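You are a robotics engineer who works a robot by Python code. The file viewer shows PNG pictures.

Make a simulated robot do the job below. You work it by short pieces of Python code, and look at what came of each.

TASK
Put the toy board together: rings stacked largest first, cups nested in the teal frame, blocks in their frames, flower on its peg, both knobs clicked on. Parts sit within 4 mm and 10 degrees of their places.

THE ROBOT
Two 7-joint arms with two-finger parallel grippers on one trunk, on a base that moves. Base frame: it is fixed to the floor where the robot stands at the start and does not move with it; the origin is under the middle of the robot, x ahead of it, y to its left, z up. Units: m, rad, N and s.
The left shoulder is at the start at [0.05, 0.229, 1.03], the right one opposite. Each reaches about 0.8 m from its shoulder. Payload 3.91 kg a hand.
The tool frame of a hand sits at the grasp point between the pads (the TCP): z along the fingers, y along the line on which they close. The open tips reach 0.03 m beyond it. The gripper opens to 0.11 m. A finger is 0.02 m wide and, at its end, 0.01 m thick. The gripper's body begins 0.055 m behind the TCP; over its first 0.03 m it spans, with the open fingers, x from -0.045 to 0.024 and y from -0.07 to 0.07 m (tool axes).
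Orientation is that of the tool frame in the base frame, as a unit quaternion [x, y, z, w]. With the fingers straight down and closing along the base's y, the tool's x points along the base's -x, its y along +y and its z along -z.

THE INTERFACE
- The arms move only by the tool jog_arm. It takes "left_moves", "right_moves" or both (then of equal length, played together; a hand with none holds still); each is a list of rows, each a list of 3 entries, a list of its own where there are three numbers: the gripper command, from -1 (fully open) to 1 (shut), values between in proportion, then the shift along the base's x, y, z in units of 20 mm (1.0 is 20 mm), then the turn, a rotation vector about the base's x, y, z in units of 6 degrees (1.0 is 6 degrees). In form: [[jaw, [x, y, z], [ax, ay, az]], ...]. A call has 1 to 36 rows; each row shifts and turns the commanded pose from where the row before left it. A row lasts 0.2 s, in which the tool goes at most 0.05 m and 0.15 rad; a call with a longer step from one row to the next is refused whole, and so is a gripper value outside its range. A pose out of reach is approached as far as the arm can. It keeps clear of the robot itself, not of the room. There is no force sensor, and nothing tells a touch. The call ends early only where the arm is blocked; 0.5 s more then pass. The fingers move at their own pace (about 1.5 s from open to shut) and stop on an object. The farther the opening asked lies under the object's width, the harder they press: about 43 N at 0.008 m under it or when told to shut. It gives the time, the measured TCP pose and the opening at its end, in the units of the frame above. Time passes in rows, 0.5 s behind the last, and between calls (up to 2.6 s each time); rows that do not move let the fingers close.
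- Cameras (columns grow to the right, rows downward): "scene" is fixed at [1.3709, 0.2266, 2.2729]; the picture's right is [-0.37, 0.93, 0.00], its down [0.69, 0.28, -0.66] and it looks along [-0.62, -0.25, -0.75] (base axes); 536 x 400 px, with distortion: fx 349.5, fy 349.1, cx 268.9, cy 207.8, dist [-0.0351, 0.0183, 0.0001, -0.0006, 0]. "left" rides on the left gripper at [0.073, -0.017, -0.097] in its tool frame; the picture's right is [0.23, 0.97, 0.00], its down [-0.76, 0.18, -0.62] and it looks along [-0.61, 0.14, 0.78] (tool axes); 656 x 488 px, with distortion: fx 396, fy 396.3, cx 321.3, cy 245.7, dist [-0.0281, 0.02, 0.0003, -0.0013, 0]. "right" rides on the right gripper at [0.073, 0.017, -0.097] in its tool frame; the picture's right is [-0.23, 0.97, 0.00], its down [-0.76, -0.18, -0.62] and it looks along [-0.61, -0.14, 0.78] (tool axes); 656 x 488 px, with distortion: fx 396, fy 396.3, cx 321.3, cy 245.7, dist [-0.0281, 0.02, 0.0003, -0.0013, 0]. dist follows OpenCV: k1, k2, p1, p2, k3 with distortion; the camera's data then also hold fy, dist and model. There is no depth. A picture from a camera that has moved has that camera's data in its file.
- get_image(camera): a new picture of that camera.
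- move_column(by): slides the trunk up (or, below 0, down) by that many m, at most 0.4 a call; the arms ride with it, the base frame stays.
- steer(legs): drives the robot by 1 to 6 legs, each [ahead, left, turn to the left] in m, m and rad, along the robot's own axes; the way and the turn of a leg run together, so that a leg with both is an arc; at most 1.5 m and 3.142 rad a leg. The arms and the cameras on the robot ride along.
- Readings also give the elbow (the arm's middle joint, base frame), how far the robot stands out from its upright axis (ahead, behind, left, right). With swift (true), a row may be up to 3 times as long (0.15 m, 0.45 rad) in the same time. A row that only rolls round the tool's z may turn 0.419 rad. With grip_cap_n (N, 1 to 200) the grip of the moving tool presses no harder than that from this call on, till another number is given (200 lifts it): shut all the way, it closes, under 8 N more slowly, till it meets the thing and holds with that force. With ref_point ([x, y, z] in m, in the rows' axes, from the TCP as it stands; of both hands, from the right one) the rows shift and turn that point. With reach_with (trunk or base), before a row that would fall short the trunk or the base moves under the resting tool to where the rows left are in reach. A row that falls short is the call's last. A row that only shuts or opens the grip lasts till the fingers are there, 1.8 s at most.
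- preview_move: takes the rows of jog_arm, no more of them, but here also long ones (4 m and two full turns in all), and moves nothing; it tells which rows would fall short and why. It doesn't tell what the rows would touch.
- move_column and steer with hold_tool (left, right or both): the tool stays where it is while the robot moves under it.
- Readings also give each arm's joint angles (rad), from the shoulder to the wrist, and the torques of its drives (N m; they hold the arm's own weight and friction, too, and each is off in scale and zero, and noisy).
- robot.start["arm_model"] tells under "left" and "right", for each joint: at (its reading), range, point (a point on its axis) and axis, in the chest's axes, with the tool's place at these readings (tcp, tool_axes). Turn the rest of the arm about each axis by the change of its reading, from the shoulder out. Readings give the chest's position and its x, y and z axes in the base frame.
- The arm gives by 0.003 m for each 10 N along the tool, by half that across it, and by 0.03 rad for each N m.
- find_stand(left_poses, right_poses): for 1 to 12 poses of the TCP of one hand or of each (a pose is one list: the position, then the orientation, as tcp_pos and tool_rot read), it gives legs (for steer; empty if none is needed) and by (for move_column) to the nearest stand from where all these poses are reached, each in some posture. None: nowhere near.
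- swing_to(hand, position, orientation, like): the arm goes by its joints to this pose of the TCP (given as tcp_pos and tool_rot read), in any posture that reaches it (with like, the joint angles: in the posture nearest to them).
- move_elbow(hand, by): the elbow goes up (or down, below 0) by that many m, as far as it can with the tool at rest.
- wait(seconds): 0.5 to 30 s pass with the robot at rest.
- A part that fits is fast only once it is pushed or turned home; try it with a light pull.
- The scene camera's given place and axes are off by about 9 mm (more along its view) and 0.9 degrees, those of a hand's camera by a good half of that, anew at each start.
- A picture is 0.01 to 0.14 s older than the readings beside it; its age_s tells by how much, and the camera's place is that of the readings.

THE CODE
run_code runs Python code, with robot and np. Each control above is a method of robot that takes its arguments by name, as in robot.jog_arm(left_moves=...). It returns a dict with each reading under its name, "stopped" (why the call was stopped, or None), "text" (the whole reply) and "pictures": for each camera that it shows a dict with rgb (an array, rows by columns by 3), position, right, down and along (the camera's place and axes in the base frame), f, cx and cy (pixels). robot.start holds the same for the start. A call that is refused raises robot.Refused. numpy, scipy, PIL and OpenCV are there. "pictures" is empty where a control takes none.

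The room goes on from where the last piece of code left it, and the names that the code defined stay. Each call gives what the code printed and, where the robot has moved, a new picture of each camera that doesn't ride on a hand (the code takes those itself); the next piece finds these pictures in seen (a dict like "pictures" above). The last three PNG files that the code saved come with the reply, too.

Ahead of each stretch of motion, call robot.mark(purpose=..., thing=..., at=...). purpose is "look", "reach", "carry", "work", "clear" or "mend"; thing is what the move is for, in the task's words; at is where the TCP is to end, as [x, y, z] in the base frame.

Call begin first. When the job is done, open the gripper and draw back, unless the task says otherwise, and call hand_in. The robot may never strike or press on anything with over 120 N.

Request:
begin()

```text
The code runs in /workdir/runs/start0.
time: 0.0
left_tcp_pos: [0.4096, -0.0767, 1.0927]
left_tool_rot: [0.0, 1.0, 0.0, 0.0]
left_opening: 0.1101
left_joint angles: [1.962, -0.087, -1.222, 1.14, -1.319, 2.0, -1.791]
left_joint torques: [14.14, 3.07, 3.85, -2.7, -0.27, -0.26, -0.08]
left_elbow: [0.3321, 0.1832, 1.1554]
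right_tcp_pos: [0.285, -0.3041, 1.1067]
right_tool_rot: [0.001, 1.0, 0.001, 0.0]
right_opening: 0.1099
right_joint angles: [0.002, 2.124, 0.674, 1.998, -0.761, 1.838, -2.398]
right_joint torques: [5.0, 6.28, 3.6, -2.94, 0.02, 0.04, 0.01]
right_elbow: [0.0622, -0.4865, 1.2047]
trunk travel left (down, up): [-0.25, 0.253]
robot x, y, heading: [-0.0003, 0.0019, -0.0]
stands out: [0.454, 0.295, 0.295, 0.56]
chest position: [0.0001, -0.0005, 1.0304]
chest axes: [[1.0, 0.0, 0.0], [0.0, 1.0, 0.0], [0.0, 0.0, 1.0]]
at 0 s; pictures: scene
```

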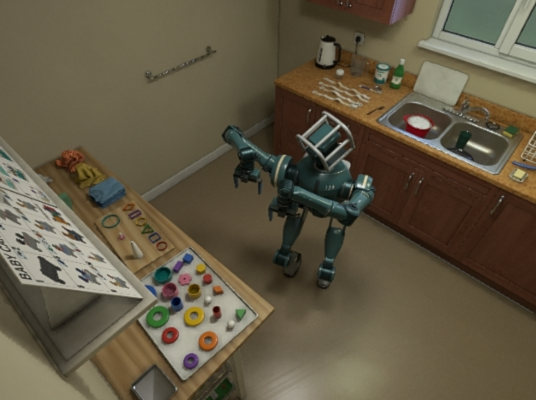

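```python
import numpy as np, cv2
from PIL import Image
print(robot.start.keys())
print(robot.start['text'])
print(robot.start['arm_model'])
S=robot.start['pictures']['scene']
print({k:v for k,v in S.items() if k!='rgb'})
Image.fromarray(S['rgb'][130:400,20:300]).resize((1400,1350),Image.BICUBIC).save('s.png')
for c in ['left','right']:
    r=robot.get_image(camera=c)
    p=r['pictures'][c]
    print({k:v for k,v in p.items() if k!='rgb'})
    Image.fromarray(p['rgb']).save(c+'.png')
```

```text
dict_keys(['stopped', 'text', 'time', 'left_tcp_pos', 'left_tool_rot', 'left_opening', 'left_joint angles', 'left_joint torques', 'left_elbow', 'right_tcp_pos', 'right_tool_rot', 'right_opening', 'right_joint angles', 'right_joint torques', 'right_elbow', 'trunk travel left (down, up)', 'robot x, y, heading', 'stands out', 'chest position', 'chest axes', 'pictures', 'arm_model'])
time: 0.0
left_tcp_pos: [0.4096, -0.0767, 1.0927]
left_tool_rot: [0.0, 1.0, 0.0, 0.0]
left_opening: 0.1101
left_joint angles: [1.962, -0.087, -1.222, 1.14, -1.319, 2.0, -1.791]
left_joint torques: [14.14, 3.07, 3.85, -2.7, -0.27, -0.26, -0.08]
left_elbow: [0.3321, 0.1832, 1.1554]
right_tcp_pos: [0.285, -0.3041, 1.1067]
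right_tool_rot: [0.001, 1.0, 0.001, 0.0]
right_opening: 0.1099
right_joint angles: [0.002, 2.124, 0.674, 1.998, -0.761, 1.838, -2.398]
right_joint torques: [5.0, 6.28, 3.6, -2.94, 0.02, 0.04, 0.01]
right_elbow: [0.0622, -0.4865, 1.2047]
trunk travel left (down, up): [-0.25, 0.253]
robot x, y, heading: [-0.0003, 0.0019, -0.0]
stands out: [0.454, 0.295, 0.295, 0.56]
chest position: [0.0001, -0.0005, 1.0304]
chest axes: [[1.0, 0.0, 0.0], [0.0, 1.0, 0.0], [0.0, 0.0, 1.0]]
{'left': {'at': [1.96123, -0.08796, -1.22243, 1.139, -1.32034, 2.00067, -1.79053], 'range': [[-1.15192, 2.96706], [-0.40143, 2.56563], [-2.56563, 2.56563], [0.03491, 2.51327], [-2.86234, 2.86234], [-2.00713, 2.00713], [-3.00197, 3.00197]], 'point': [[0.05, 0.1646, 0.0], [0.05, 0.229, 0.0], [0.1357, 0.2208, 0.0353], [0.3314, 0.1831, 0.1232], [0.3689, 0.1041, 0.1677], [0.4094, -0.0768, 0.2528], [0.4094, -0.0768, 0.1978]], 'axis': [[0.0, -1.0, 0.0], [-0.3806, 0.0, 0.9247], [-0.9212, 0.0878, -0.3791], [0.33, -0.34, -0.8806], [-0.1983, 0.8871, -0.4168], [0.9759, 0.2181, 0.0], [0.0, 0.0, 1.0]], 'slides': [False, False, False, False, False, False, False], 'tcp': [0.4094, -0.0768, 0.0628], 'tool_axes': [[-1.0, -0.0001, 0.0], [-0.0001, 1.0, 0.0], [0.0, 0.0, -1.0]]}, 'right': {'at': [0.00105, 2.12424, 0.67317, 1.9991, -0.76044, 1.8387, -2.39826], 'range': [[-1.15192, 2.96706], [-0.40143, 2.56563], [-2.56563, 2.56563], [0.03491, 2.51327], [-2.86234, 2.86234], [-2.00713, 2.00713], [-3.00197, 3.00197]], 'point': [[0.05, -0.1646, 0.0], [0.05, -0.229, 0.0], [0.0499, -0.3081, 0.0489], [0.0654, -0.4862, 0.1736], [0.1402, -0.4364, 0.213], [0.2852, -0.3035, 0.267], [0.2852, -0.3035, 0.212]], 'axis': [[0.0, -1.0, 0.0], [-1.0, 0.0, -0.0011], [-0.0006, -0.8507, 0.5257], [-0.6242, 0.411, 0.6644], [0.7109, 0.6515, 0.2649], [-0.6755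, 0.7373, -0.0003], [0.0004, -0.0001, -1.0]], 'slides': [False, False, False, False, False, False, False], 'tcp': [0.2853, -0.3035, 0.077], 'tool_axes': [[-1.0, 0.0016, -0.0004], [0.0016, 1.0, -0.0001], [0.0004, -0.0001, -1.0]]}}
{'position': array([1.3709, 0.2266, 2.2729]), 'right': array([-0.3733,  0.9277,  0.    ]), 'down': array([ 0.6933,  0.279 , -0.6645]), 'along': array([-0.6164, -0.2481, -0.7473]), 'f': 349.5, 'cx': 268.9, 'cy': 207.8, 'fy': 349.1, 'dist': array([-0.0351,  0.0183,  0.0001, -0.0006,  0.    ]), 'model': 'radial', 'age_s': 0.065}
{'position': array([ 0.3374, -0.0929,  1.1896]), 'right': array([-0.2269,  0.9739, -0.0016]), 'down': array([0.7602, 0.1782, 0.6248]), 'along': array([ 0.6088,  0.1404, -0.7808]), 'f': 396.0, 'cx': 321.3, 'cy': 245.7, 'fy': 396.3, 'dist': array([-0.0281,  0.02  ,  0.0003, -0.0013,  0.    ]), 'model': 'radial', 'age_s': 0.044}
{'position': array([ 0.2138, -0.2872,  1.2033]), 'right': array([ 2.289e-01,  9.735e-01, -5.000e-04]), 'down': array([ 0.7614, -0.1788,  0.6232]), 'along': array([ 0.6066, -0.1429, -0.7821]), 'f': 396.0, 'cx': 321.3, 'cy': 245.7, 'fy': 396.3, 'dist': array([-0.0281,  0.02  ,  0.0003, -0.0013,  0.    ]), 'model': 'radial', 'age_s': 0.039}
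at 0 s; pictures: s.png, left.png, right.png
```

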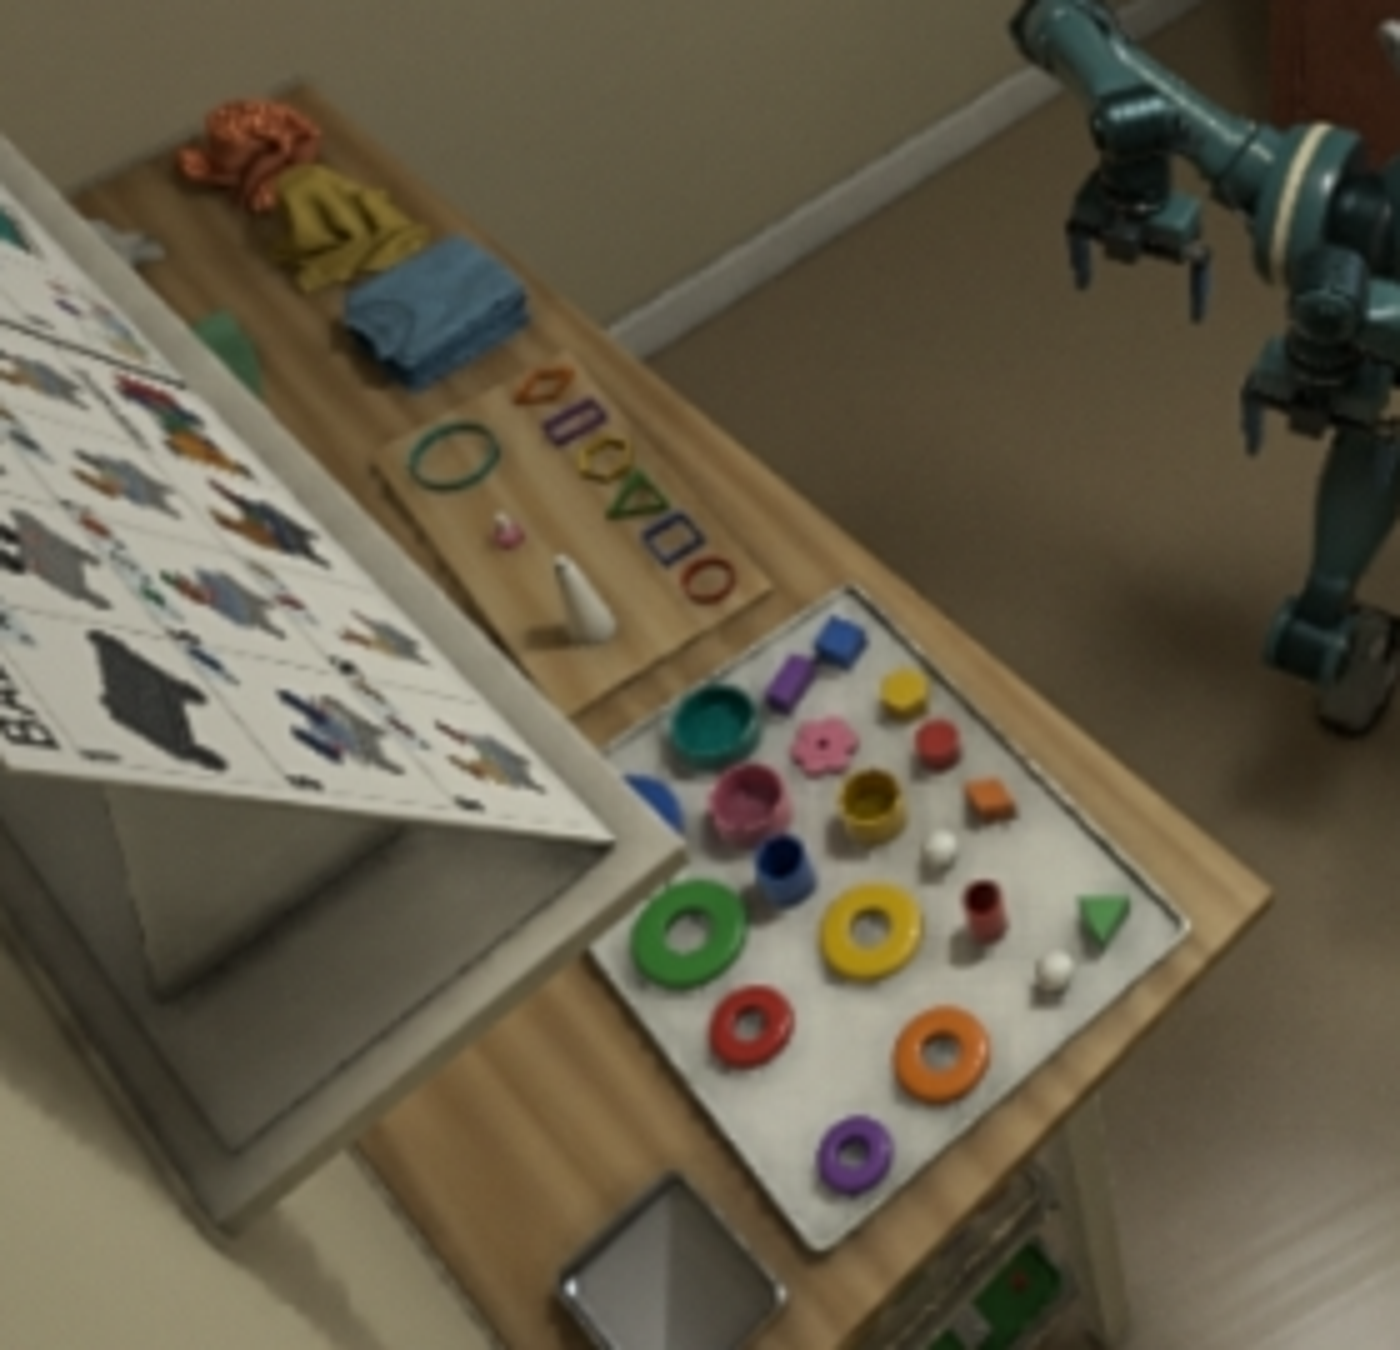

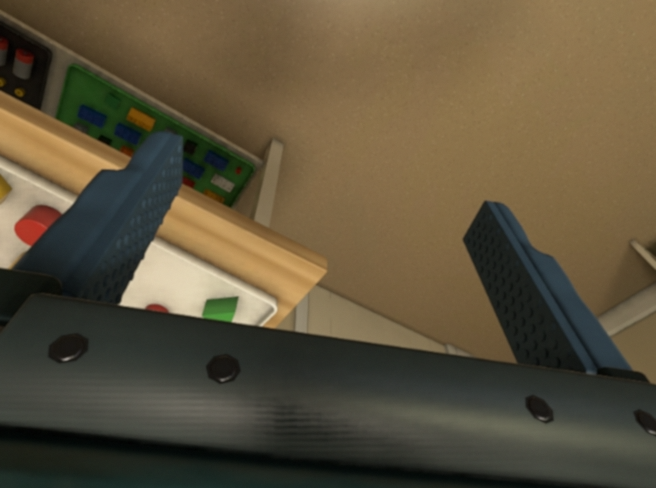

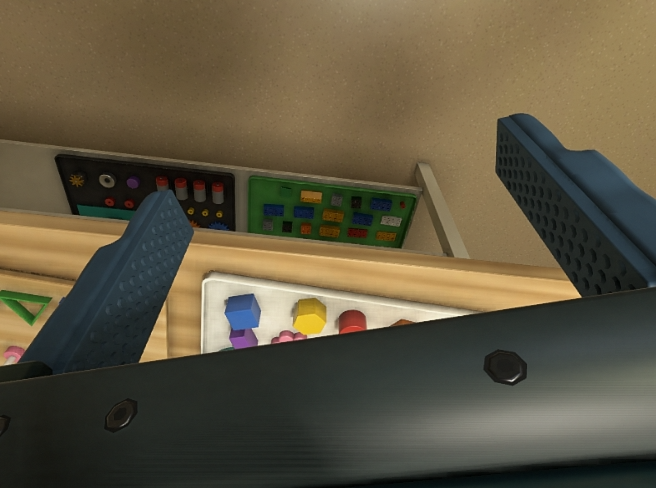

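```python
lib = r'''
import numpy as np, cv2
from PIL import Image, ImageDraw
from scipy.spatial.transform import Rotation as Rot
from scipy.optimize import least_squares
np.set_printoptions(precision=4, suppress=True, linewidth=160)
def Kmat(p): return np.array([[p['f'],0,p['cx']],[0,p['fy'],p['cy']],[0,0,1.]])
def Rc(p):
    M=np.array([p['right'],p['down'],p['along']]).T
    u,s,vt=np.linalg.svd(M); return u@vt
def rays(p,uv):
    uv=np.asarray(uv,float).reshape(-1,1,2)
    n=cv2.undistortPoints(uv,Kmat(p),np.asarray(p['dist'],float)).reshape(-1,2)
    d=np.c_[n,np.ones(len(n))]@Rc(p).T
    return d/np.linalg.norm(d,axis=1,keepdims=True)
def onz(p,uv,z):
    d=rays(p,uv); o=np.asarray(p['position'])
    t=(z-o[2])/d[:,2]
    return (o+d*t[:,None]).squeeze()
def proj(p,P):
    P=np.asarray(P,float).reshape(-1,3)
    c=(P-np.asarray(p['position']))@Rc(p)
    x=c[:,0]/c[:,2]; y=c[:,1]/c[:,2]
    k1,k2,p1,p2,k3=p['dist']; r2=x*x+y*y
    f=1+k1*r2+k2*r2*r2+k3*r2**3
    xd=x*f+2*p1*x*y+p2*(r2+2*x*x); yd=y*f+p1*(r2+2*y*y)+2*p2*x*y
    return np.c_[xd*p['f']+p['cx'],yd*p['fy']+p['cy']]
def tri(obs):
    A=np.zeros((3,3));b=np.zeros(3)
    for p,uv in obs:
        d=rays(p,uv)[0];M=np.eye(3)-np.outer(d,d);A+=M;b+=M@np.asarray(p['position'])
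    X=np.linalg.solve(A,b)
    return X,[ (proj(p,X)[0]-uv).round(1) for p,uv in obs]
def crop(p,box,s,name,grid=20):
    rgb=p['rgb'] if isinstance(p,dict) else p
    x0,y0,x1,y1=box
    im=Image.fromarray(rgb[y0:y1,x0:x1]).resize((int((x1-x0)*s),int((y1-y0)*s)),Image.BICUBIC)
    if grid:
        d=ImageDraw.Draw(im)
        for x in range(-(-x0//grid)*grid,x1,grid):
            X=(x-x0+.5)*s; d.line([(X,0),(X,8)],fill=(255,255,0)); d.text((X+2,8),str(x),fill=(255,255,0))
            for y in range(-(-y0//grid)*grid,y1,grid):
                Y=(y-y0+.5)*s; d.point([(X,Y),(X+1,Y),(X,Y+1),(X+1,Y+1)],fill=(255,255,255))
        for y in range(-(-y0//grid)*grid,y1,grid):
            Y=(y-y0+.5)*s; d.line([(0,Y),(8,Y)],fill=(255,255,0)); d.text((10,Y-5),str(y),fill=(255,255,0))
    if name: im.save(name)
    return im
def ortho(p,z,xr,yr,res=0.001,name=None,grid=0.05):
    # top view: up = +x, left = +y
    xs=np.arange(xr[1],xr[0],-res); ys=np.arange(yr[1],yr[0],-res)
    X,Y=np.meshgrid(xs,ys,indexing='ij')
    uv=proj(p,np.c_[X.ravel(),Y.ravel(),np.full(X.size,z)]).astype(np.float32)
    o=cv2.remap(p['rgb'],uv[:,0].reshape(X.shape),uv[:,1].reshape(X.shape),cv2.INTER_CUBIC)
    im=Image.fromarray(o)
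    if grid:
        d=ImageDraw.Draw(im)
        for x in np.arange(np.ceil(xr[0]/grid),xr[1]/grid)*grid:
            r=(xr[1]-x)/res; d.text((2,r-5),'%.2f'%x,fill=(255,255,0))
            for y in np.arange(np.ceil(yr[0]/grid),yr[1]/grid)*grid:
                c=(yr[1]-y)/res; d.line([(c-3,r),(c+3,r)],fill=(255,255,255)); d.line([(c,r-3),(c,r+3)],fill=(255,255,255))
        for y in np.arange(np.ceil(yr[0]/grid),yr[1]/grid)*grid:
            c=(yr[1]-y)/res; d.text((c-10,2),'%.2f'%y,fill=(255,255,0))
    if name: im.save(name)
    return im
'''
open('lib.py','w').write(lib); exec(lib)
S0=robot.get_image(camera='scene')['pictures']['scene']
L0=robot.get_image(camera='left')['pictures']['left']
R0=robot.get_image(camera='right')['pictures']['right']
def sc(x,y): return (20+(x+.5)/5-.5,130+(y+.5)/5-.5)
print('corner',tri([(S0,sc(1274,890)),(L0,(327,265))]))
print('tray corner',tri([(S0,sc(1193,925)),(L0,(277,305))]))
print('tray corner2',tri([(S0,sc(848,586)),(R0,(205,275))]))
print('blue',tri([(S0,sc(842,637)),(R0,(241,303))]))
print('yel',tri([(S0,sc(905,689)),(R0,(311,308))]))
print('red',tri([(S0,sc(938,739)),(R0,(352,316)),(L0,(33,229))]))
print('green',tri([(S0,sc(1104,912)),(L0,(220,312))]))
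```

```text
corner (array([ 0.6931, -0.0106,  0.777 ]), [array([1.7, 0.2]), array([-5.6,  0.3])])
tray corner (array([ 0.7629, -0.0644,  0.8001]), [array([1. , 0.2]), array([-3.2,  0.2])])
tray corner2 (array([ 0.5523, -0.5432,  0.7871]), [array([0.8, 0.6]), array([-3.2,  1.5])])
blue (array([ 0.6131, -0.5113,  0.794 ]), [array([1.1, 0.7]), array([-4.,  2.])])
yel (array([ 0.6448, -0.4149,  0.7991]), [array([2.1, 1. ]), array([-6.6,  3.6])])
red (array([ 0.6818, -0.3601,  0.8043]), [array([1.7, 0.3]), array([-7. ,  8.5]), array([ 7.4, -5.3])])
green (array([ 0.7857, -0.1413,  0.8093]), [array([0.8, 0.3]), array([-2.8,  0.2])])
at 0 s; pictures: none, as the robot has not moved
```

```python
ortho(S0,0.78,(0.1,1.4),(-1.6,0.2),0.00125,'o.png',0.1)
Image.fromarray(S0['rgb']).resize((1608,1200),Image.BICUBIC).save('s.png')
```

```text
at 0 s; pictures: o.png, s.png
```

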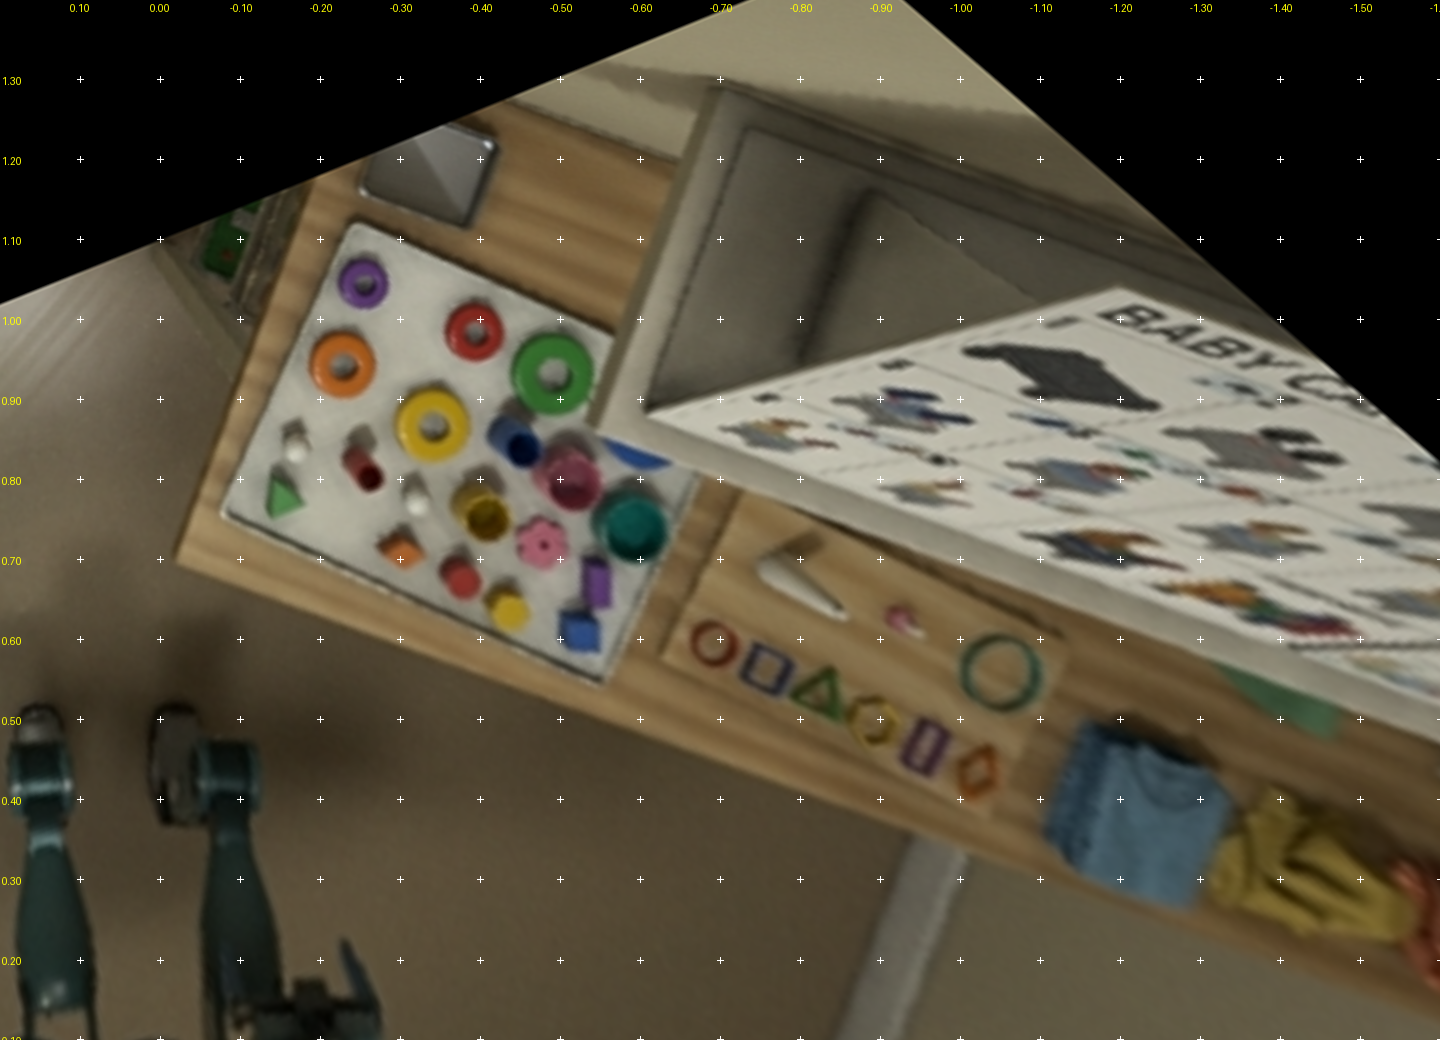

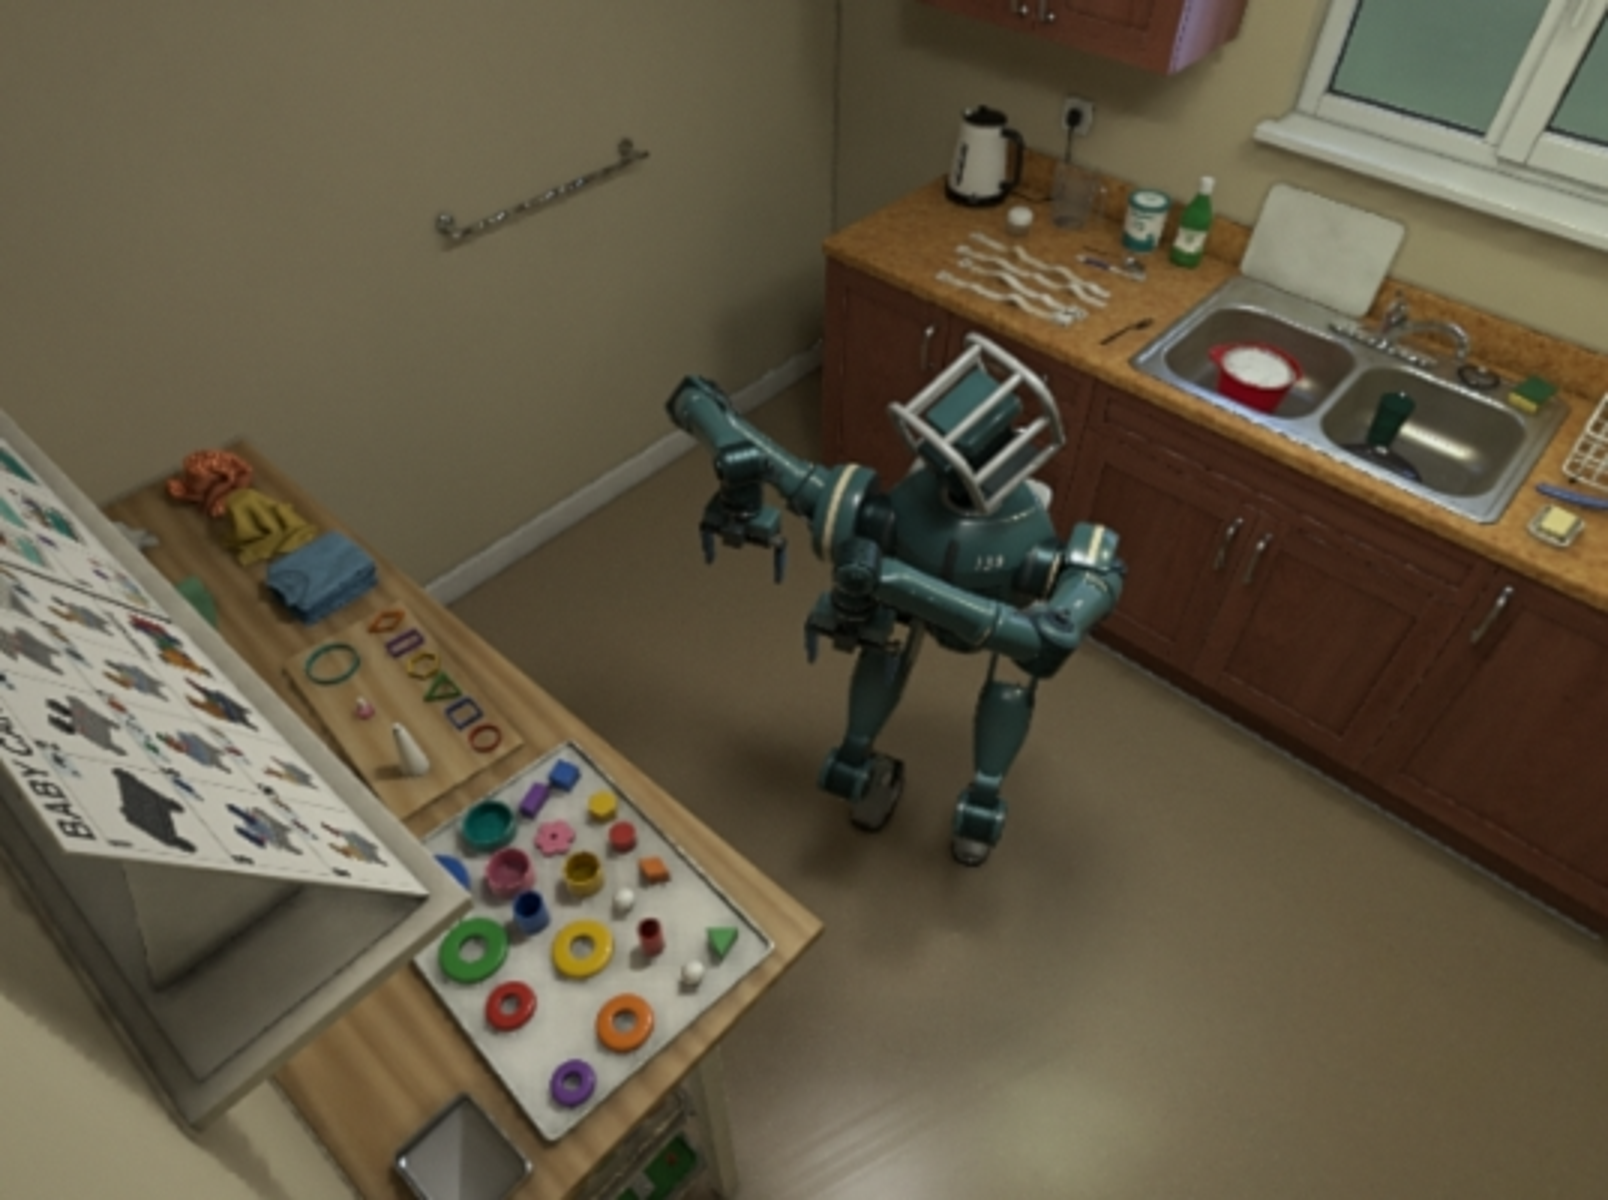

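```python
def s3(x,y): return ((x+.5)/3-.5,(y+.5)/3-.5)
for nm,uv in dict(rfoot_front=(865,828),rfoot_back=(895,765),lfoot_front=(968,864),lfoot_l=(990,850),lfoot_r=(950,845)).items():
    print(nm,onz(S0,s3(*uv),0.0),onz(S0,s3(*uv),0.03))
print('lower shelf corner',tri([(L0,(236,206)),(R0,(400,247))]))
print('green board corner',tri([(L0,(257,168)),(R0,(418,194))]))
print('green board corner2',tri([(L0,(72,64)),(R0,(250,176))]))
print('leg foot',tri([(L0,(276,141)),(R0,(422,163))]))
crop(S0,(220,100,390,300),6,'s.png')
th=np.radians(-19.7)
def qz(yaw,tilt=0):
    return (Rot.from_euler('z',yaw)*Rot.from_euler('y',-tilt)*Rot.from_quat([0,1,0,0])).as_quat().tolist()
for nm,ps in dict(all=[[0.61,-0.52,0.81],[0.78,-0.15,0.81],[0.44,-1.02,0.81],[0.56,-1.05,0.85]],rings=[[0.87,-0.6,0.81],[0.68,-0.77,0.95]],rings2=[[1.045,-0.255,0.81],[0.68,-0.77,0.95]]).items():
    for h in ['left_poses','right_poses']:
        try:
            r=robot.find_stand(**{h:[p+qz(th) for p in ps]}); print(nm,h,r['text'])
        except Exception as e: print(nm,h,e)
```

```text
rfoot_front [ 0.0697 -0.1441  0.    ] [ 0.0868 -0.1392  0.03  ]
rfoot_back [-0.1353 -0.1355  0.    ] [-0.1154 -0.1307  0.03  ]
lfoot_front [0.0708 0.1209 0.    ] [0.088  0.1223 0.03  ]
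lfoot_l [0.0141 0.1602 0.    ] [0.032  0.1611 0.03  ]
lfoot_r [0.0371 0.0654 0.    ] [0.0547 0.0675 0.03  ]
lower shelf corner (array([ 1.0578, -0.2103,  0.1729]), [array([-4.6,  4.4]), array([ 2.5, -5.3])])
green board corner (array([ 0.8832, -0.1491,  0.1858]), [array([ 1.1, -1.7]), array([-0.5,  1.9])])
green board corner2 (array([ 0.7123, -0.6185,  0.1805]), [array([ 0.9, -1.4]), array([-0.3,  1.3])])
leg foot (array([ 0.8432, -0.1123,  0.0757]), [array([ 1. , -1.3]), array([-0.5,  1.5])])
all left_poses legs: [[0.225, -0.675, 0.0], [0.0, 0.0, -0.524]]
by: 0.0
all right_poses legs: [[0.375, -0.3, 0.0]]
by: 0.1
rings left_poses legs: [[0.3, -0.525, 0.0], [0.0, 0.0, -0.524]]
by: 0.0
rings right_poses legs: [[0.375, -0.225, 0.0]]
by: 0.0
rings2 left_poses legs: [[0.375, -0.225, 0.0], [0.0, 0.0, -1.571]]
by: 0.1
rings2 right_poses legs: [[0.45, -0.075, 0.0], [0.0, 0.0, 0.262]]
by: 0.0
at 0 s; pictures: scene, s.png
```

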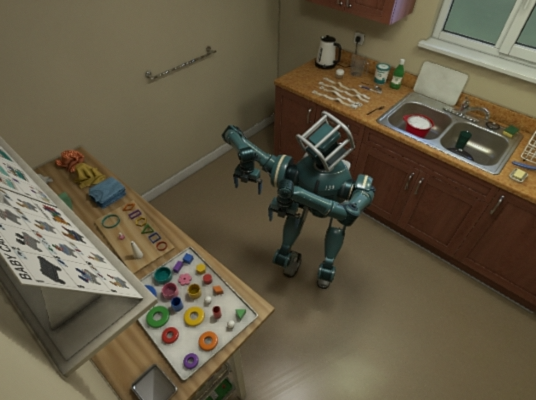

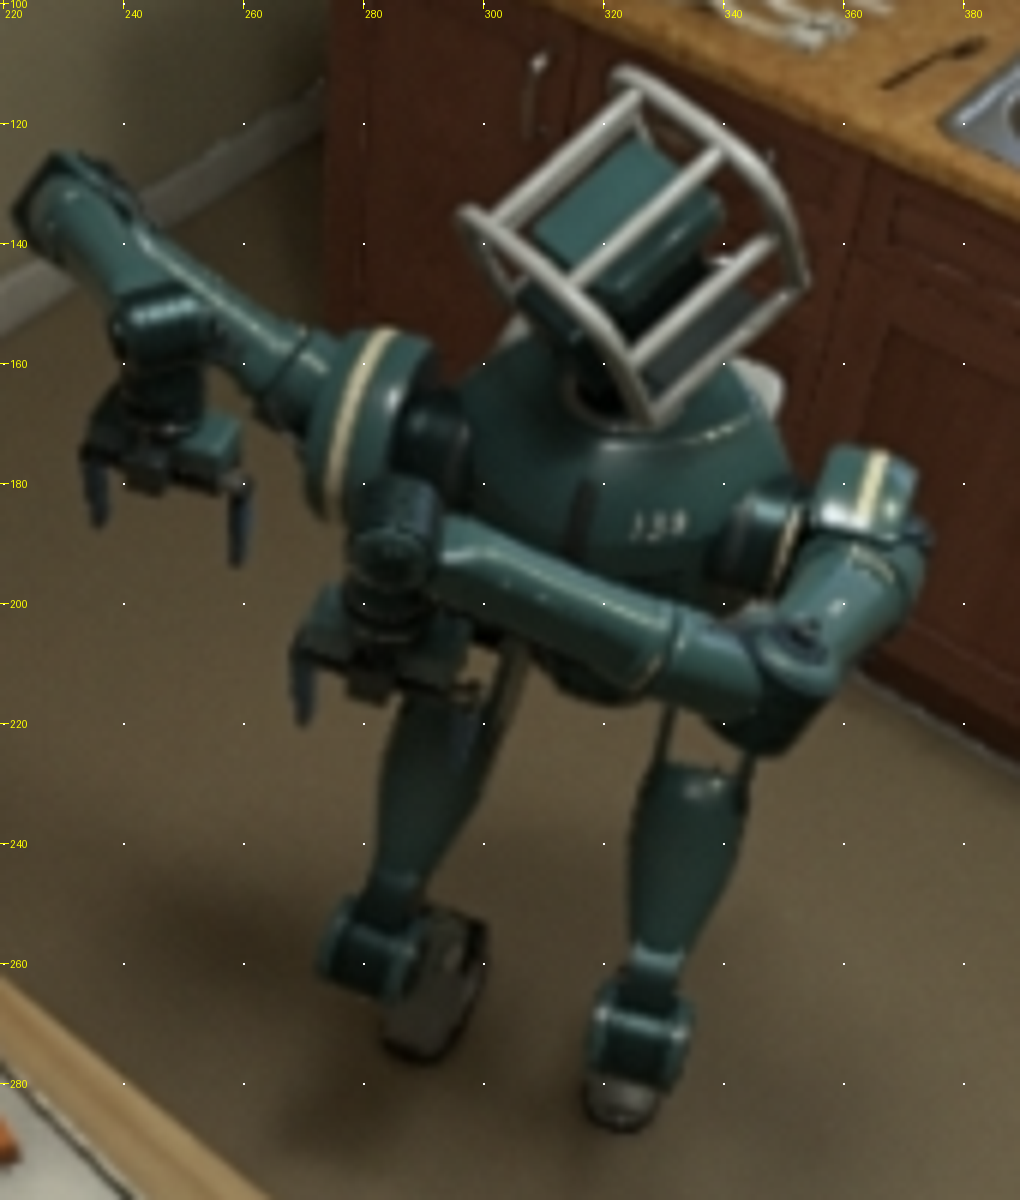

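```python
def ony(p,uv,y):
    d=rays(p,uv)[0];o=np.asarray(p['position']);return o+d*(y-o[1])/d[1]
for y in (0.10,0.12,0.14):
    print(y,'lknee',ony(S0,(326,272),y),'rknee',ony(S0,(280,258),-y))
n_=np.array([np.cos(th),np.sin(th)]);t_=np.array([-np.sin(th),np.cos(th)])
for n in (1.0,1.05,1.1,1.15,1.2,1.3):
    p=list(n*n_-0.6*t_)+[0.85]
    for h in ['left_poses','right_poses']:
        r=robot.find_stand(**{h:[p+qz(th)]})
        lg=r.get('legs')
        print(n,h,r['text'].replace('\n',' '), None if not lg else (np.array(lg[0][:2])@n_).round(3))
```

```text
0.1 lknee [-0.1854  0.1    -0.1892] rknee [ 0.4035 -0.1     0.73  ]
0.12 lknee [0.0605 0.12   0.1998] rknee [ 0.3442 -0.12    0.6355]
0.14 lknee [0.3063 0.14   0.5887] rknee [ 0.285  -0.14    0.5411]
1.0 left_poses legs: [[0.225, -0.75, 0.0], [0.0, 0.0, -0.524]] by: 0.0 0.465
1.0 right_poses legs: [[0.375, -0.3, 0.0]] by: 0.0 0.454
1.05 left_poses legs: [[0.225, -0.675, 0.0], [0.0, 0.0, -1.047]] by: -0.1 0.439
1.05 right_poses legs: [[0.3, -0.525, 0.0]] by: 0.0 0.459
1.1 left_poses legs: [[0.225, -0.6, 0.0], [0.0, 0.0, -1.571]] by: 0.0 0.414
1.1 right_poses legs: [[0.3, -0.45, 0.0], [0.0, 0.0, 0.262]] by: 0.0 0.434
1.15 left_poses legs: [[0.225, -0.6, 0.0], [0.0, 0.0, -1.571]] by: 0.0 0.414
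1.15 right_poses legs: [[0.225, -0.675, 0.0], [0.0, 0.0, 1.047]] by: 0.0 0.439
1.2 left_poses legs: [[0.225, -0.6, 0.0], [0.0, 0.0, -1.571]] by: 0.0 0.414
1.2 right_poses legs: [[0.225, -0.675, 0.0], [0.0, 0.0, 1.047]] by: 0.0 0.439
1.3 left_poses legs: None by: None None
1.3 right_poses legs: None by: None None
at 0 s; pictures: scene
```

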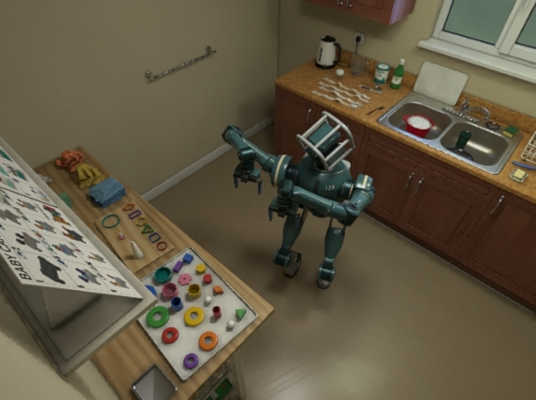

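```python
lib2=r'''
AM=robot.start['arm_model']
def fk(hand,q,full=False):
    m=AM[hand]; R=np.eye(3); t=np.zeros(3); pts=[];axs=[]
    for i in range(7):
        a=np.array(m['axis'][i]);a=a/np.linalg.norm(a);p=np.array(m['point'][i])
        pts.append(R@p+t);axs.append(R@a)
        Ri=Rot.from_rotvec(a*(q[i]-m['at'][i])).as_matrix()
        t=R@(p-Ri@p)+t; R=R@Ri
    P=R@np.array(m['tcp'])+t; M=R@np.array(m['tool_axes']).T
    return (P,M,np.array(pts),np.array(axs)) if full else (P,M)
def ik(hand,P,M,q0,it=80):
    lo,hi=np.array(AM[hand]['range']).T; q=np.array(q0,float); mid=(lo+hi)/2
    for k in range(it):
        p,m,pts,axs=fk(hand,q,True)
        e=np.r_[P-p,0.3*Rot.from_matrix(M@m.T).as_rotvec()]
        J=np.vstack([np.cross(axs,p-pts).T,0.3*axs.T])
        Ji=J.T@np.linalg.inv(J@J.T+1e-4*np.eye(6))
        g=-((q-mid)/(hi-lo)*2)**5*0.15*(k<it-15)
        dq=Ji@e+(np.eye(7)-Ji@J)@g
        s=np.abs(dq).max()
        q=np.clip(q+dq*min(1,0.3/max(s,1e-9)),lo+0.02,hi-0.02)
    return q,np.linalg.norm(e)
def Rtool(yaw,tilt=0.,roll=0.):
    return (Rot.from_euler('z',yaw)*Rot.from_euler('y',-tilt)*Rot.from_euler('x',roll)*Rot.from_quat([0,1,0,0])).as_matrix()
'''
open('lib2.py','w').write(lib2); exec(lib2)
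print(fk('left',robot.start['left_joint angles']))
def fix(p,z):
    c=S0['position']; s=(c[2]-z)/(c[2]-0.78); return np.r_[c[:2]+(np.array(p)-c[:2])*s,z]
P0=dict(r_purple=fix((1.045,-0.255),.8),r_orange=fix((.945,-.23),.8),r_red=fix((.985,-.393),.8),r_green=fix((.933,-.49),.8),r_blue=fix((.87,-.6),.8),
 knob1=fix((.84,-.168),.81),tri=fix((.778,-.153),.81),sq=fix((.607,-.526),.81),hexa=fix((.636,-.436),.81),c_red=fix((.803,-.262),.83),
 cone=np.array([.692,-.755,.93]),peg=fix((.625,-.925),.81),teal=fix((.56,-1.05),.8),f_circ=fix((.594,-.692),.8),f_sq=fix((.563,-.76),.8),f_dia=fix((.435,-1.02),.8))
def test(n,t,hd,zc):
    c=np.r_[n*n_+t*t_,zc]; h=th+np.radians(hd); Rb=Rot.from_euler('z',h).as_matrix()
    print('stand',c,np.degrees(h))
    for k,p in P0.items():
        pl=Rb.T@(p+[0,0,0.02]-c)
        d=pl-[.05,.229,0]; 
        yaw=np.arctan2(d[1],d[0])*0.5
        q,e=ik('left',pl,Rtool(yaw),[1.2,0.9,-1.0,1.2,-0.3,1.5,-1.0])
        print('%9s'%k,pl.round(2),'dist %.3f'%np.linalg.norm(d+[0,0,.19]),'err %.3f'%e,q.round(2),'elbow',(fk('left',q,True)[2][3]+[0,0,zc]).round(2))
test(0.43,-0.42,-35,1.08)
test(0.43,-0.40,-45,1.08)
```

```text
(array([ 0.4092, -0.0767,  0.0632]), array([[-1.    ,  0.0011,  0.    ],
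       [ 0.0011,  1.    , -0.0014],
       [-0.    , -0.0014, -1.    ]]))
stand [ 0.2633 -0.5404  1.08  ] -54.699999999999996
 r_purple [ 0.22  0.81 -0.26] dist 0.609 err 0.187 [ 0.88  1.44 -1.06  0.36 -1.43  1.43 -2.98] elbow [0.1  0.53 1.05]
 r_orange [ 0.14  0.74 -0.26] dist 0.527 err 0.074 [ 1.61  1.98 -1.82  1.19 -1.5   1.36 -2.98] elbow [-0.05  0.52  1.07]
    r_red [ 0.29  0.68 -0.26] dist 0.520 err 0.022 [ 0.96  1.68 -1.29  1.24 -1.4   1.28 -2.98] elbow [0.04 0.54 1.09]
  r_green [ 0.34  0.59 -0.26] dist 0.466 err 0.000 [ 0.91  1.63 -1.18  1.54 -1.52  1.31 -2.79] elbow [0.05 0.54 1.09]
   r_blue [ 0.39  0.47 -0.26] dist 0.427 err 0.000 [ 1.12  1.45 -1.3   1.72 -1.65  1.41 -2.56] elbow [0.1  0.53 1.06]
    knob1 [ 0.03  0.7  -0.25] dist 0.474 err 0.059 [ 1.53  2.34 -1.76  1.5  -1.53  1.35 -2.98] elbow [-0.15  0.47  1.08]
      tri [-0.02  0.66 -0.25] dist 0.439 err 0.048 [ 1.47  2.52 -1.78  1.67 -1.51  1.3  -2.98] elbow [-0.19  0.42  1.1 ]
       sq [ 0.18  0.31 -0.25] dist 0.167 err 0.121 [ 0.58  1.93 -1.07  2.49 -1.88  1.12 -1.9 ] elbow [0.01 0.53 1.16]
     hexa [ 0.13  0.38 -0.25] dist 0.184 err 0.096 [ 0.62  2.34 -1.41  2.49 -1.83  0.76 -2.09] elbow [-0.07  0.47  1.25]
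    c_red [ 0.08  0.63 -0.23] dist 0.401 err 0.000 [ 1.22  2.36 -1.66  1.84 -1.41  1.19 -2.96] elbow [-0.14  0.46  1.15]
     cone [ 0.42  0.23 -0.13] dist 0.378 err 0.000 [ 1.82  0.94 -1.69  1.94 -1.4   1.6  -2.15] elbow [0.24 0.47 1.13]
      peg [ 0.51  0.1  -0.25] dist 0.484 err 0.000 [ 1.54  0.43 -1.72  1.44 -1.58  1.41 -2.26] elbow [0.34 0.34 1.07]
     teal [ 0.58 -0.03 -0.26] dist 0.595 err 0.000 [ 1.46 -0.17 -1.65  0.59 -1.58  1.45 -2.61] elbow [0.35 0.16 1.05]
   f_circ [ 0.31  0.2  -0.26] dist 0.272 err 0.000 [ 1.37  1.03 -1.64  2.35 -1.81  1.47 -1.86] elbow [0.22 0.48 1.04]
     f_sq [ 0.35  0.13 -0.26] dist 0.320 err 0.000 [ 1.49  0.75 -1.74  2.17 -1.74  1.42 -1.86] elbow [0.29 0.43 1.06]
    f_dia [ 0.48 -0.12 -0.26] dist 0.560 err 0.000 [ 1.48 -0.2  -1.7   0.96 -1.58  1.43 -2.31] elbow [0.35 0.15 1.05]
stand [ 0.27   -0.5215  1.08  ] -64.7
 r_purple [ 0.09  0.82 -0.26] dist 0.598 err 0.188 [ 1.91  1.8  -2.07  0.57 -1.47  1.42 -2.98] elbow [0.   0.53 1.05]
 r_orange [ 0.02  0.74 -0.26] dist 0.519 err 0.100 [ 1.63  2.23 -1.8   1.24 -1.55  1.39 -2.98] elbow [-0.12  0.49  1.06]
    r_red [ 0.18  0.71 -0.26] dist 0.504 err 0.039 [ 1.39  1.93 -1.72  1.34 -1.43  1.28 -2.98] elbow [-0.04  0.53  1.09]
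  r_green [ 0.25  0.62 -0.26] dist 0.446 err 0.000 [ 0.93  1.89 -1.37  1.64 -1.39  1.15 -2.86] elbow [-0.01  0.53  1.13]
   r_blue [ 0.32  0.52 -0.26] dist 0.403 err 0.000 [ 0.81  1.72 -1.12  1.83 -1.55  1.24 -2.6 ] elbow [0.04 0.54 1.11]
    knob1 [-0.08  0.68 -0.25] dist 0.472 err 0.085 [ 1.54  2.55 -1.77  1.51 -1.53  1.36 -2.98] elbow [-0.2   0.42  1.08]
      tri [-0.12  0.63 -0.25] dist 0.440 err 0.083 [ 1.32  2.55 -1.89  1.7  -1.38  1.14 -2.98] elbow [-0.19  0.42  1.14]
       sq [ 0.14  0.32 -0.25] dist 0.144 err 0.182 [ 0.65  2.25 -1.32  2.49 -1.94  0.92 -1.94] elbow [-0.05  0.48  1.23]
     hexa [ 0.07  0.39 -0.25] dist 0.170 err 0.129 [ 0.36  2.55 -1.57  2.49 -1.99  0.4  -1.97] elbow [-0.04  0.42  1.31]
    c_red [-0.01  0.62 -0.23] dist 0.395 err 0.024 [ 1.27  2.55 -1.75  1.87 -1.41  1.18 -2.98] elbow [-0.19  0.42  1.15]
     cone [ 0.39  0.28 -0.13] dist 0.351 err 0.000 [ 1.79  1.15 -1.62  2.05 -1.42  1.66 -2.16] elbow [0.19 0.5  1.11]
      peg [ 0.5   0.17 -0.25] dist 0.459 err 0.000 [ 1.53  0.64 -1.7   1.57 -1.6   1.42 -2.27] elbow [0.31 0.4  1.07]
     teal [ 0.59  0.05 -0.26] dist 0.573 err 0.000 [ 1.49  0.1  -1.67  0.84 -1.56  1.43 -2.55] elbow [0.36 0.24 1.05]
   f_circ [ 0.29  0.23 -0.26] dist 0.246 err 0.000 [ 1.23  1.21 -1.51  2.44 -1.85  1.5  -1.89] elbow [0.17 0.51 1.04]
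     f_sq [ 0.33  0.18 -0.26] dist 0.296 err 0.000 [ 1.43  0.93 -1.68  2.26 -1.78  1.45 -1.88] elbow [0.25 0.46 1.05]
    f_dia [ 0.51 -0.05 -0.26] dist 0.541 err 0.000 [ 1.5   0.   -1.71  1.1  -1.57  1.41 -2.31] elbow [0.36 0.21 1.06]
at 0 s; pictures: none, as the robot has not moved
```

```python
def twist(a,b):
    # body twist from pose a to pose b (x,y,h)
    c,s=np.cos(a[2]),np.sin(a[2]); d=np.array([[c,s],[-s,c]])@(np.array(b[:2])-a[:2]); w=b[2]-a[2]
    if abs(w)<1e-4: return [d[0],d[1],w]
    V=np.array([[np.sin(w),-(1-np.cos(w))],[1-np.cos(w),np.sin(w)]])/w
    v=np.linalg.solve(V,d); return [float(v[0]),float(v[1]),float(w)]
def expo(tw):
    w=tw[2];V=np.array([[np.sin(w),-(1-np.cos(w))],[1-np.cos(w),np.sin(w)]])/w
    return np.r_[V@np.array(tw[:2]),w]
A=np.array([0.303,-0.459,np.radians(-39.7)])
tw=np.array(twist(np.zeros(3),A));print(tw)
ims=[]
for s in (0.4,0.55,0.7,1.0):
    ps=expo(tw*s);Rb=Rot.from_euler('z',ps[2]).as_matrix();row=[]
    for C in (L0,R0):
        p=dict(C);p['position']=Rb@C['position']+[ps[0],ps[1],0]
        for k in('right','down','along'):p[k]=Rb@C[k]
        im=Image.fromarray(C['rgb']);d=ImageDraw.Draw(im)
        for k,P in P0.items():
            u,v=proj(p,P)[0];d.ellipse([u-5,v-5,u+5,v+5],fill=(255,0,0));d.text((u+6,v),k)
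        row.append(np.array(im))
    ims.append(np.hstack(row))
Image.fromarray(np.vstack(ims)).save('o.png')
```

```text
[ 0.4498 -0.3355 -0.6929]
at 0 s; pictures: o.png
```

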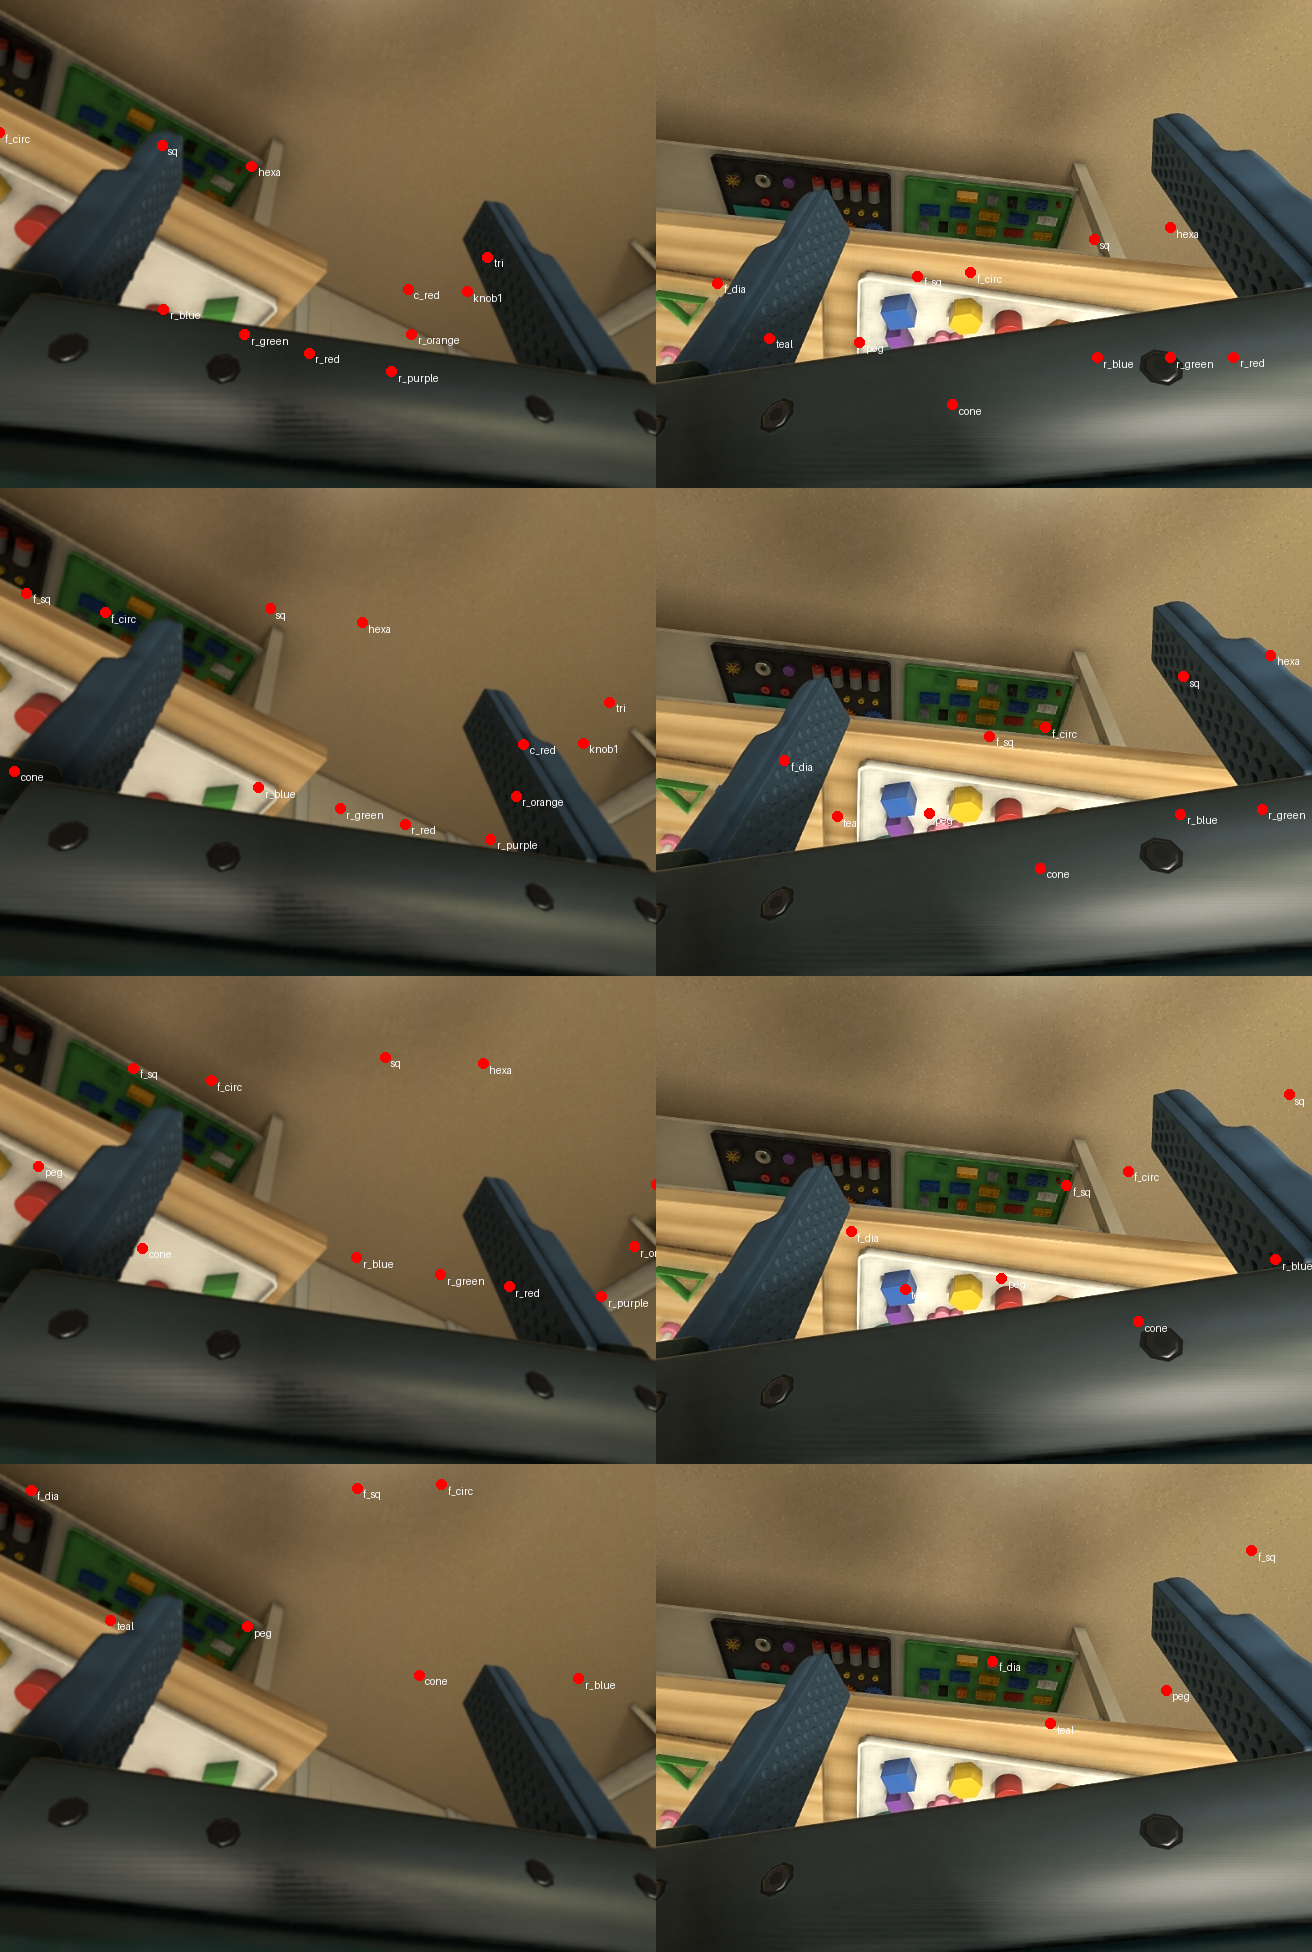

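```python
import pickle
PICS=[]
def snap(cam,name=None):
    r=robot.get_image(camera=cam); p=dict(r['pictures'][cam]); p['cam']=cam
    p['rd']={k:v for k,v in r.items() if k not in('pictures','text')}
    PICS.append(p); p['id']=len(PICS)-1
    if name: Image.fromarray(p['rgb']).resize((1312,976),Image.BICUBIC).save(name)
    print('pic',p['id'],cam)
    return p
robot.mark(purpose='reach',thing='largest ring (blue)',at=[0.87,-0.59,0.81])
r=robot.steer(legs=[(tw*0.62).tolist()])
print(r['text']); print('expected',expo(tw*0.62))
a=snap('left','l.png');b=snap('right','r.png'); print(a['rd'])
```

```text
time: 2.5
left_tcp_pos: [0.5585, -0.5004, 1.0923]
left_tool_rot: [0.217, 0.976, 0.0, 0.0]
left_opening: 0.1101
left_joint angles: [1.962, -0.089, -1.222, 1.138, -1.319, 2.002, -1.791]
left_joint torques: [13.61, 3.59, 3.72, -2.03, -0.22, -0.3, -0.1]
left_elbow: [0.5975, -0.2341, 1.1535]
right_tcp_pos: [0.3504, -0.6521, 1.1082]
right_tool_rot: [0.218, 0.976, -0.001, -0.001]
right_opening: 0.1099
right_joint angles: [0.002, 2.124, 0.674, 1.998, -0.761, 1.84, -2.398]
right_joint torques: [5.25, 6.69, 3.59, -2.79, -0.04, 0.02, 0.05]
right_elbow: [0.0736, -0.7244, 1.2064]
trunk travel left (down, up): [-0.25, 0.253]
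robot x, y, heading: [0.2183, -0.2565, -0.438]
stands out: [0.454, 0.295, 0.295, 0.56]
chest position: [0.2217, -0.2567, 1.0306]
chest axes: [[0.9052, -0.425, 0.0003], [0.425, 0.9052, -0.0003], [-0.0001, 0.0004, 1.0]]
expected [ 0.2264 -0.2607 -0.4296]
pic 0 left
pic 1 right
{'stopped': None, 'taken': ''}
at 3 s; pictures: scene, l.png, r.png
```

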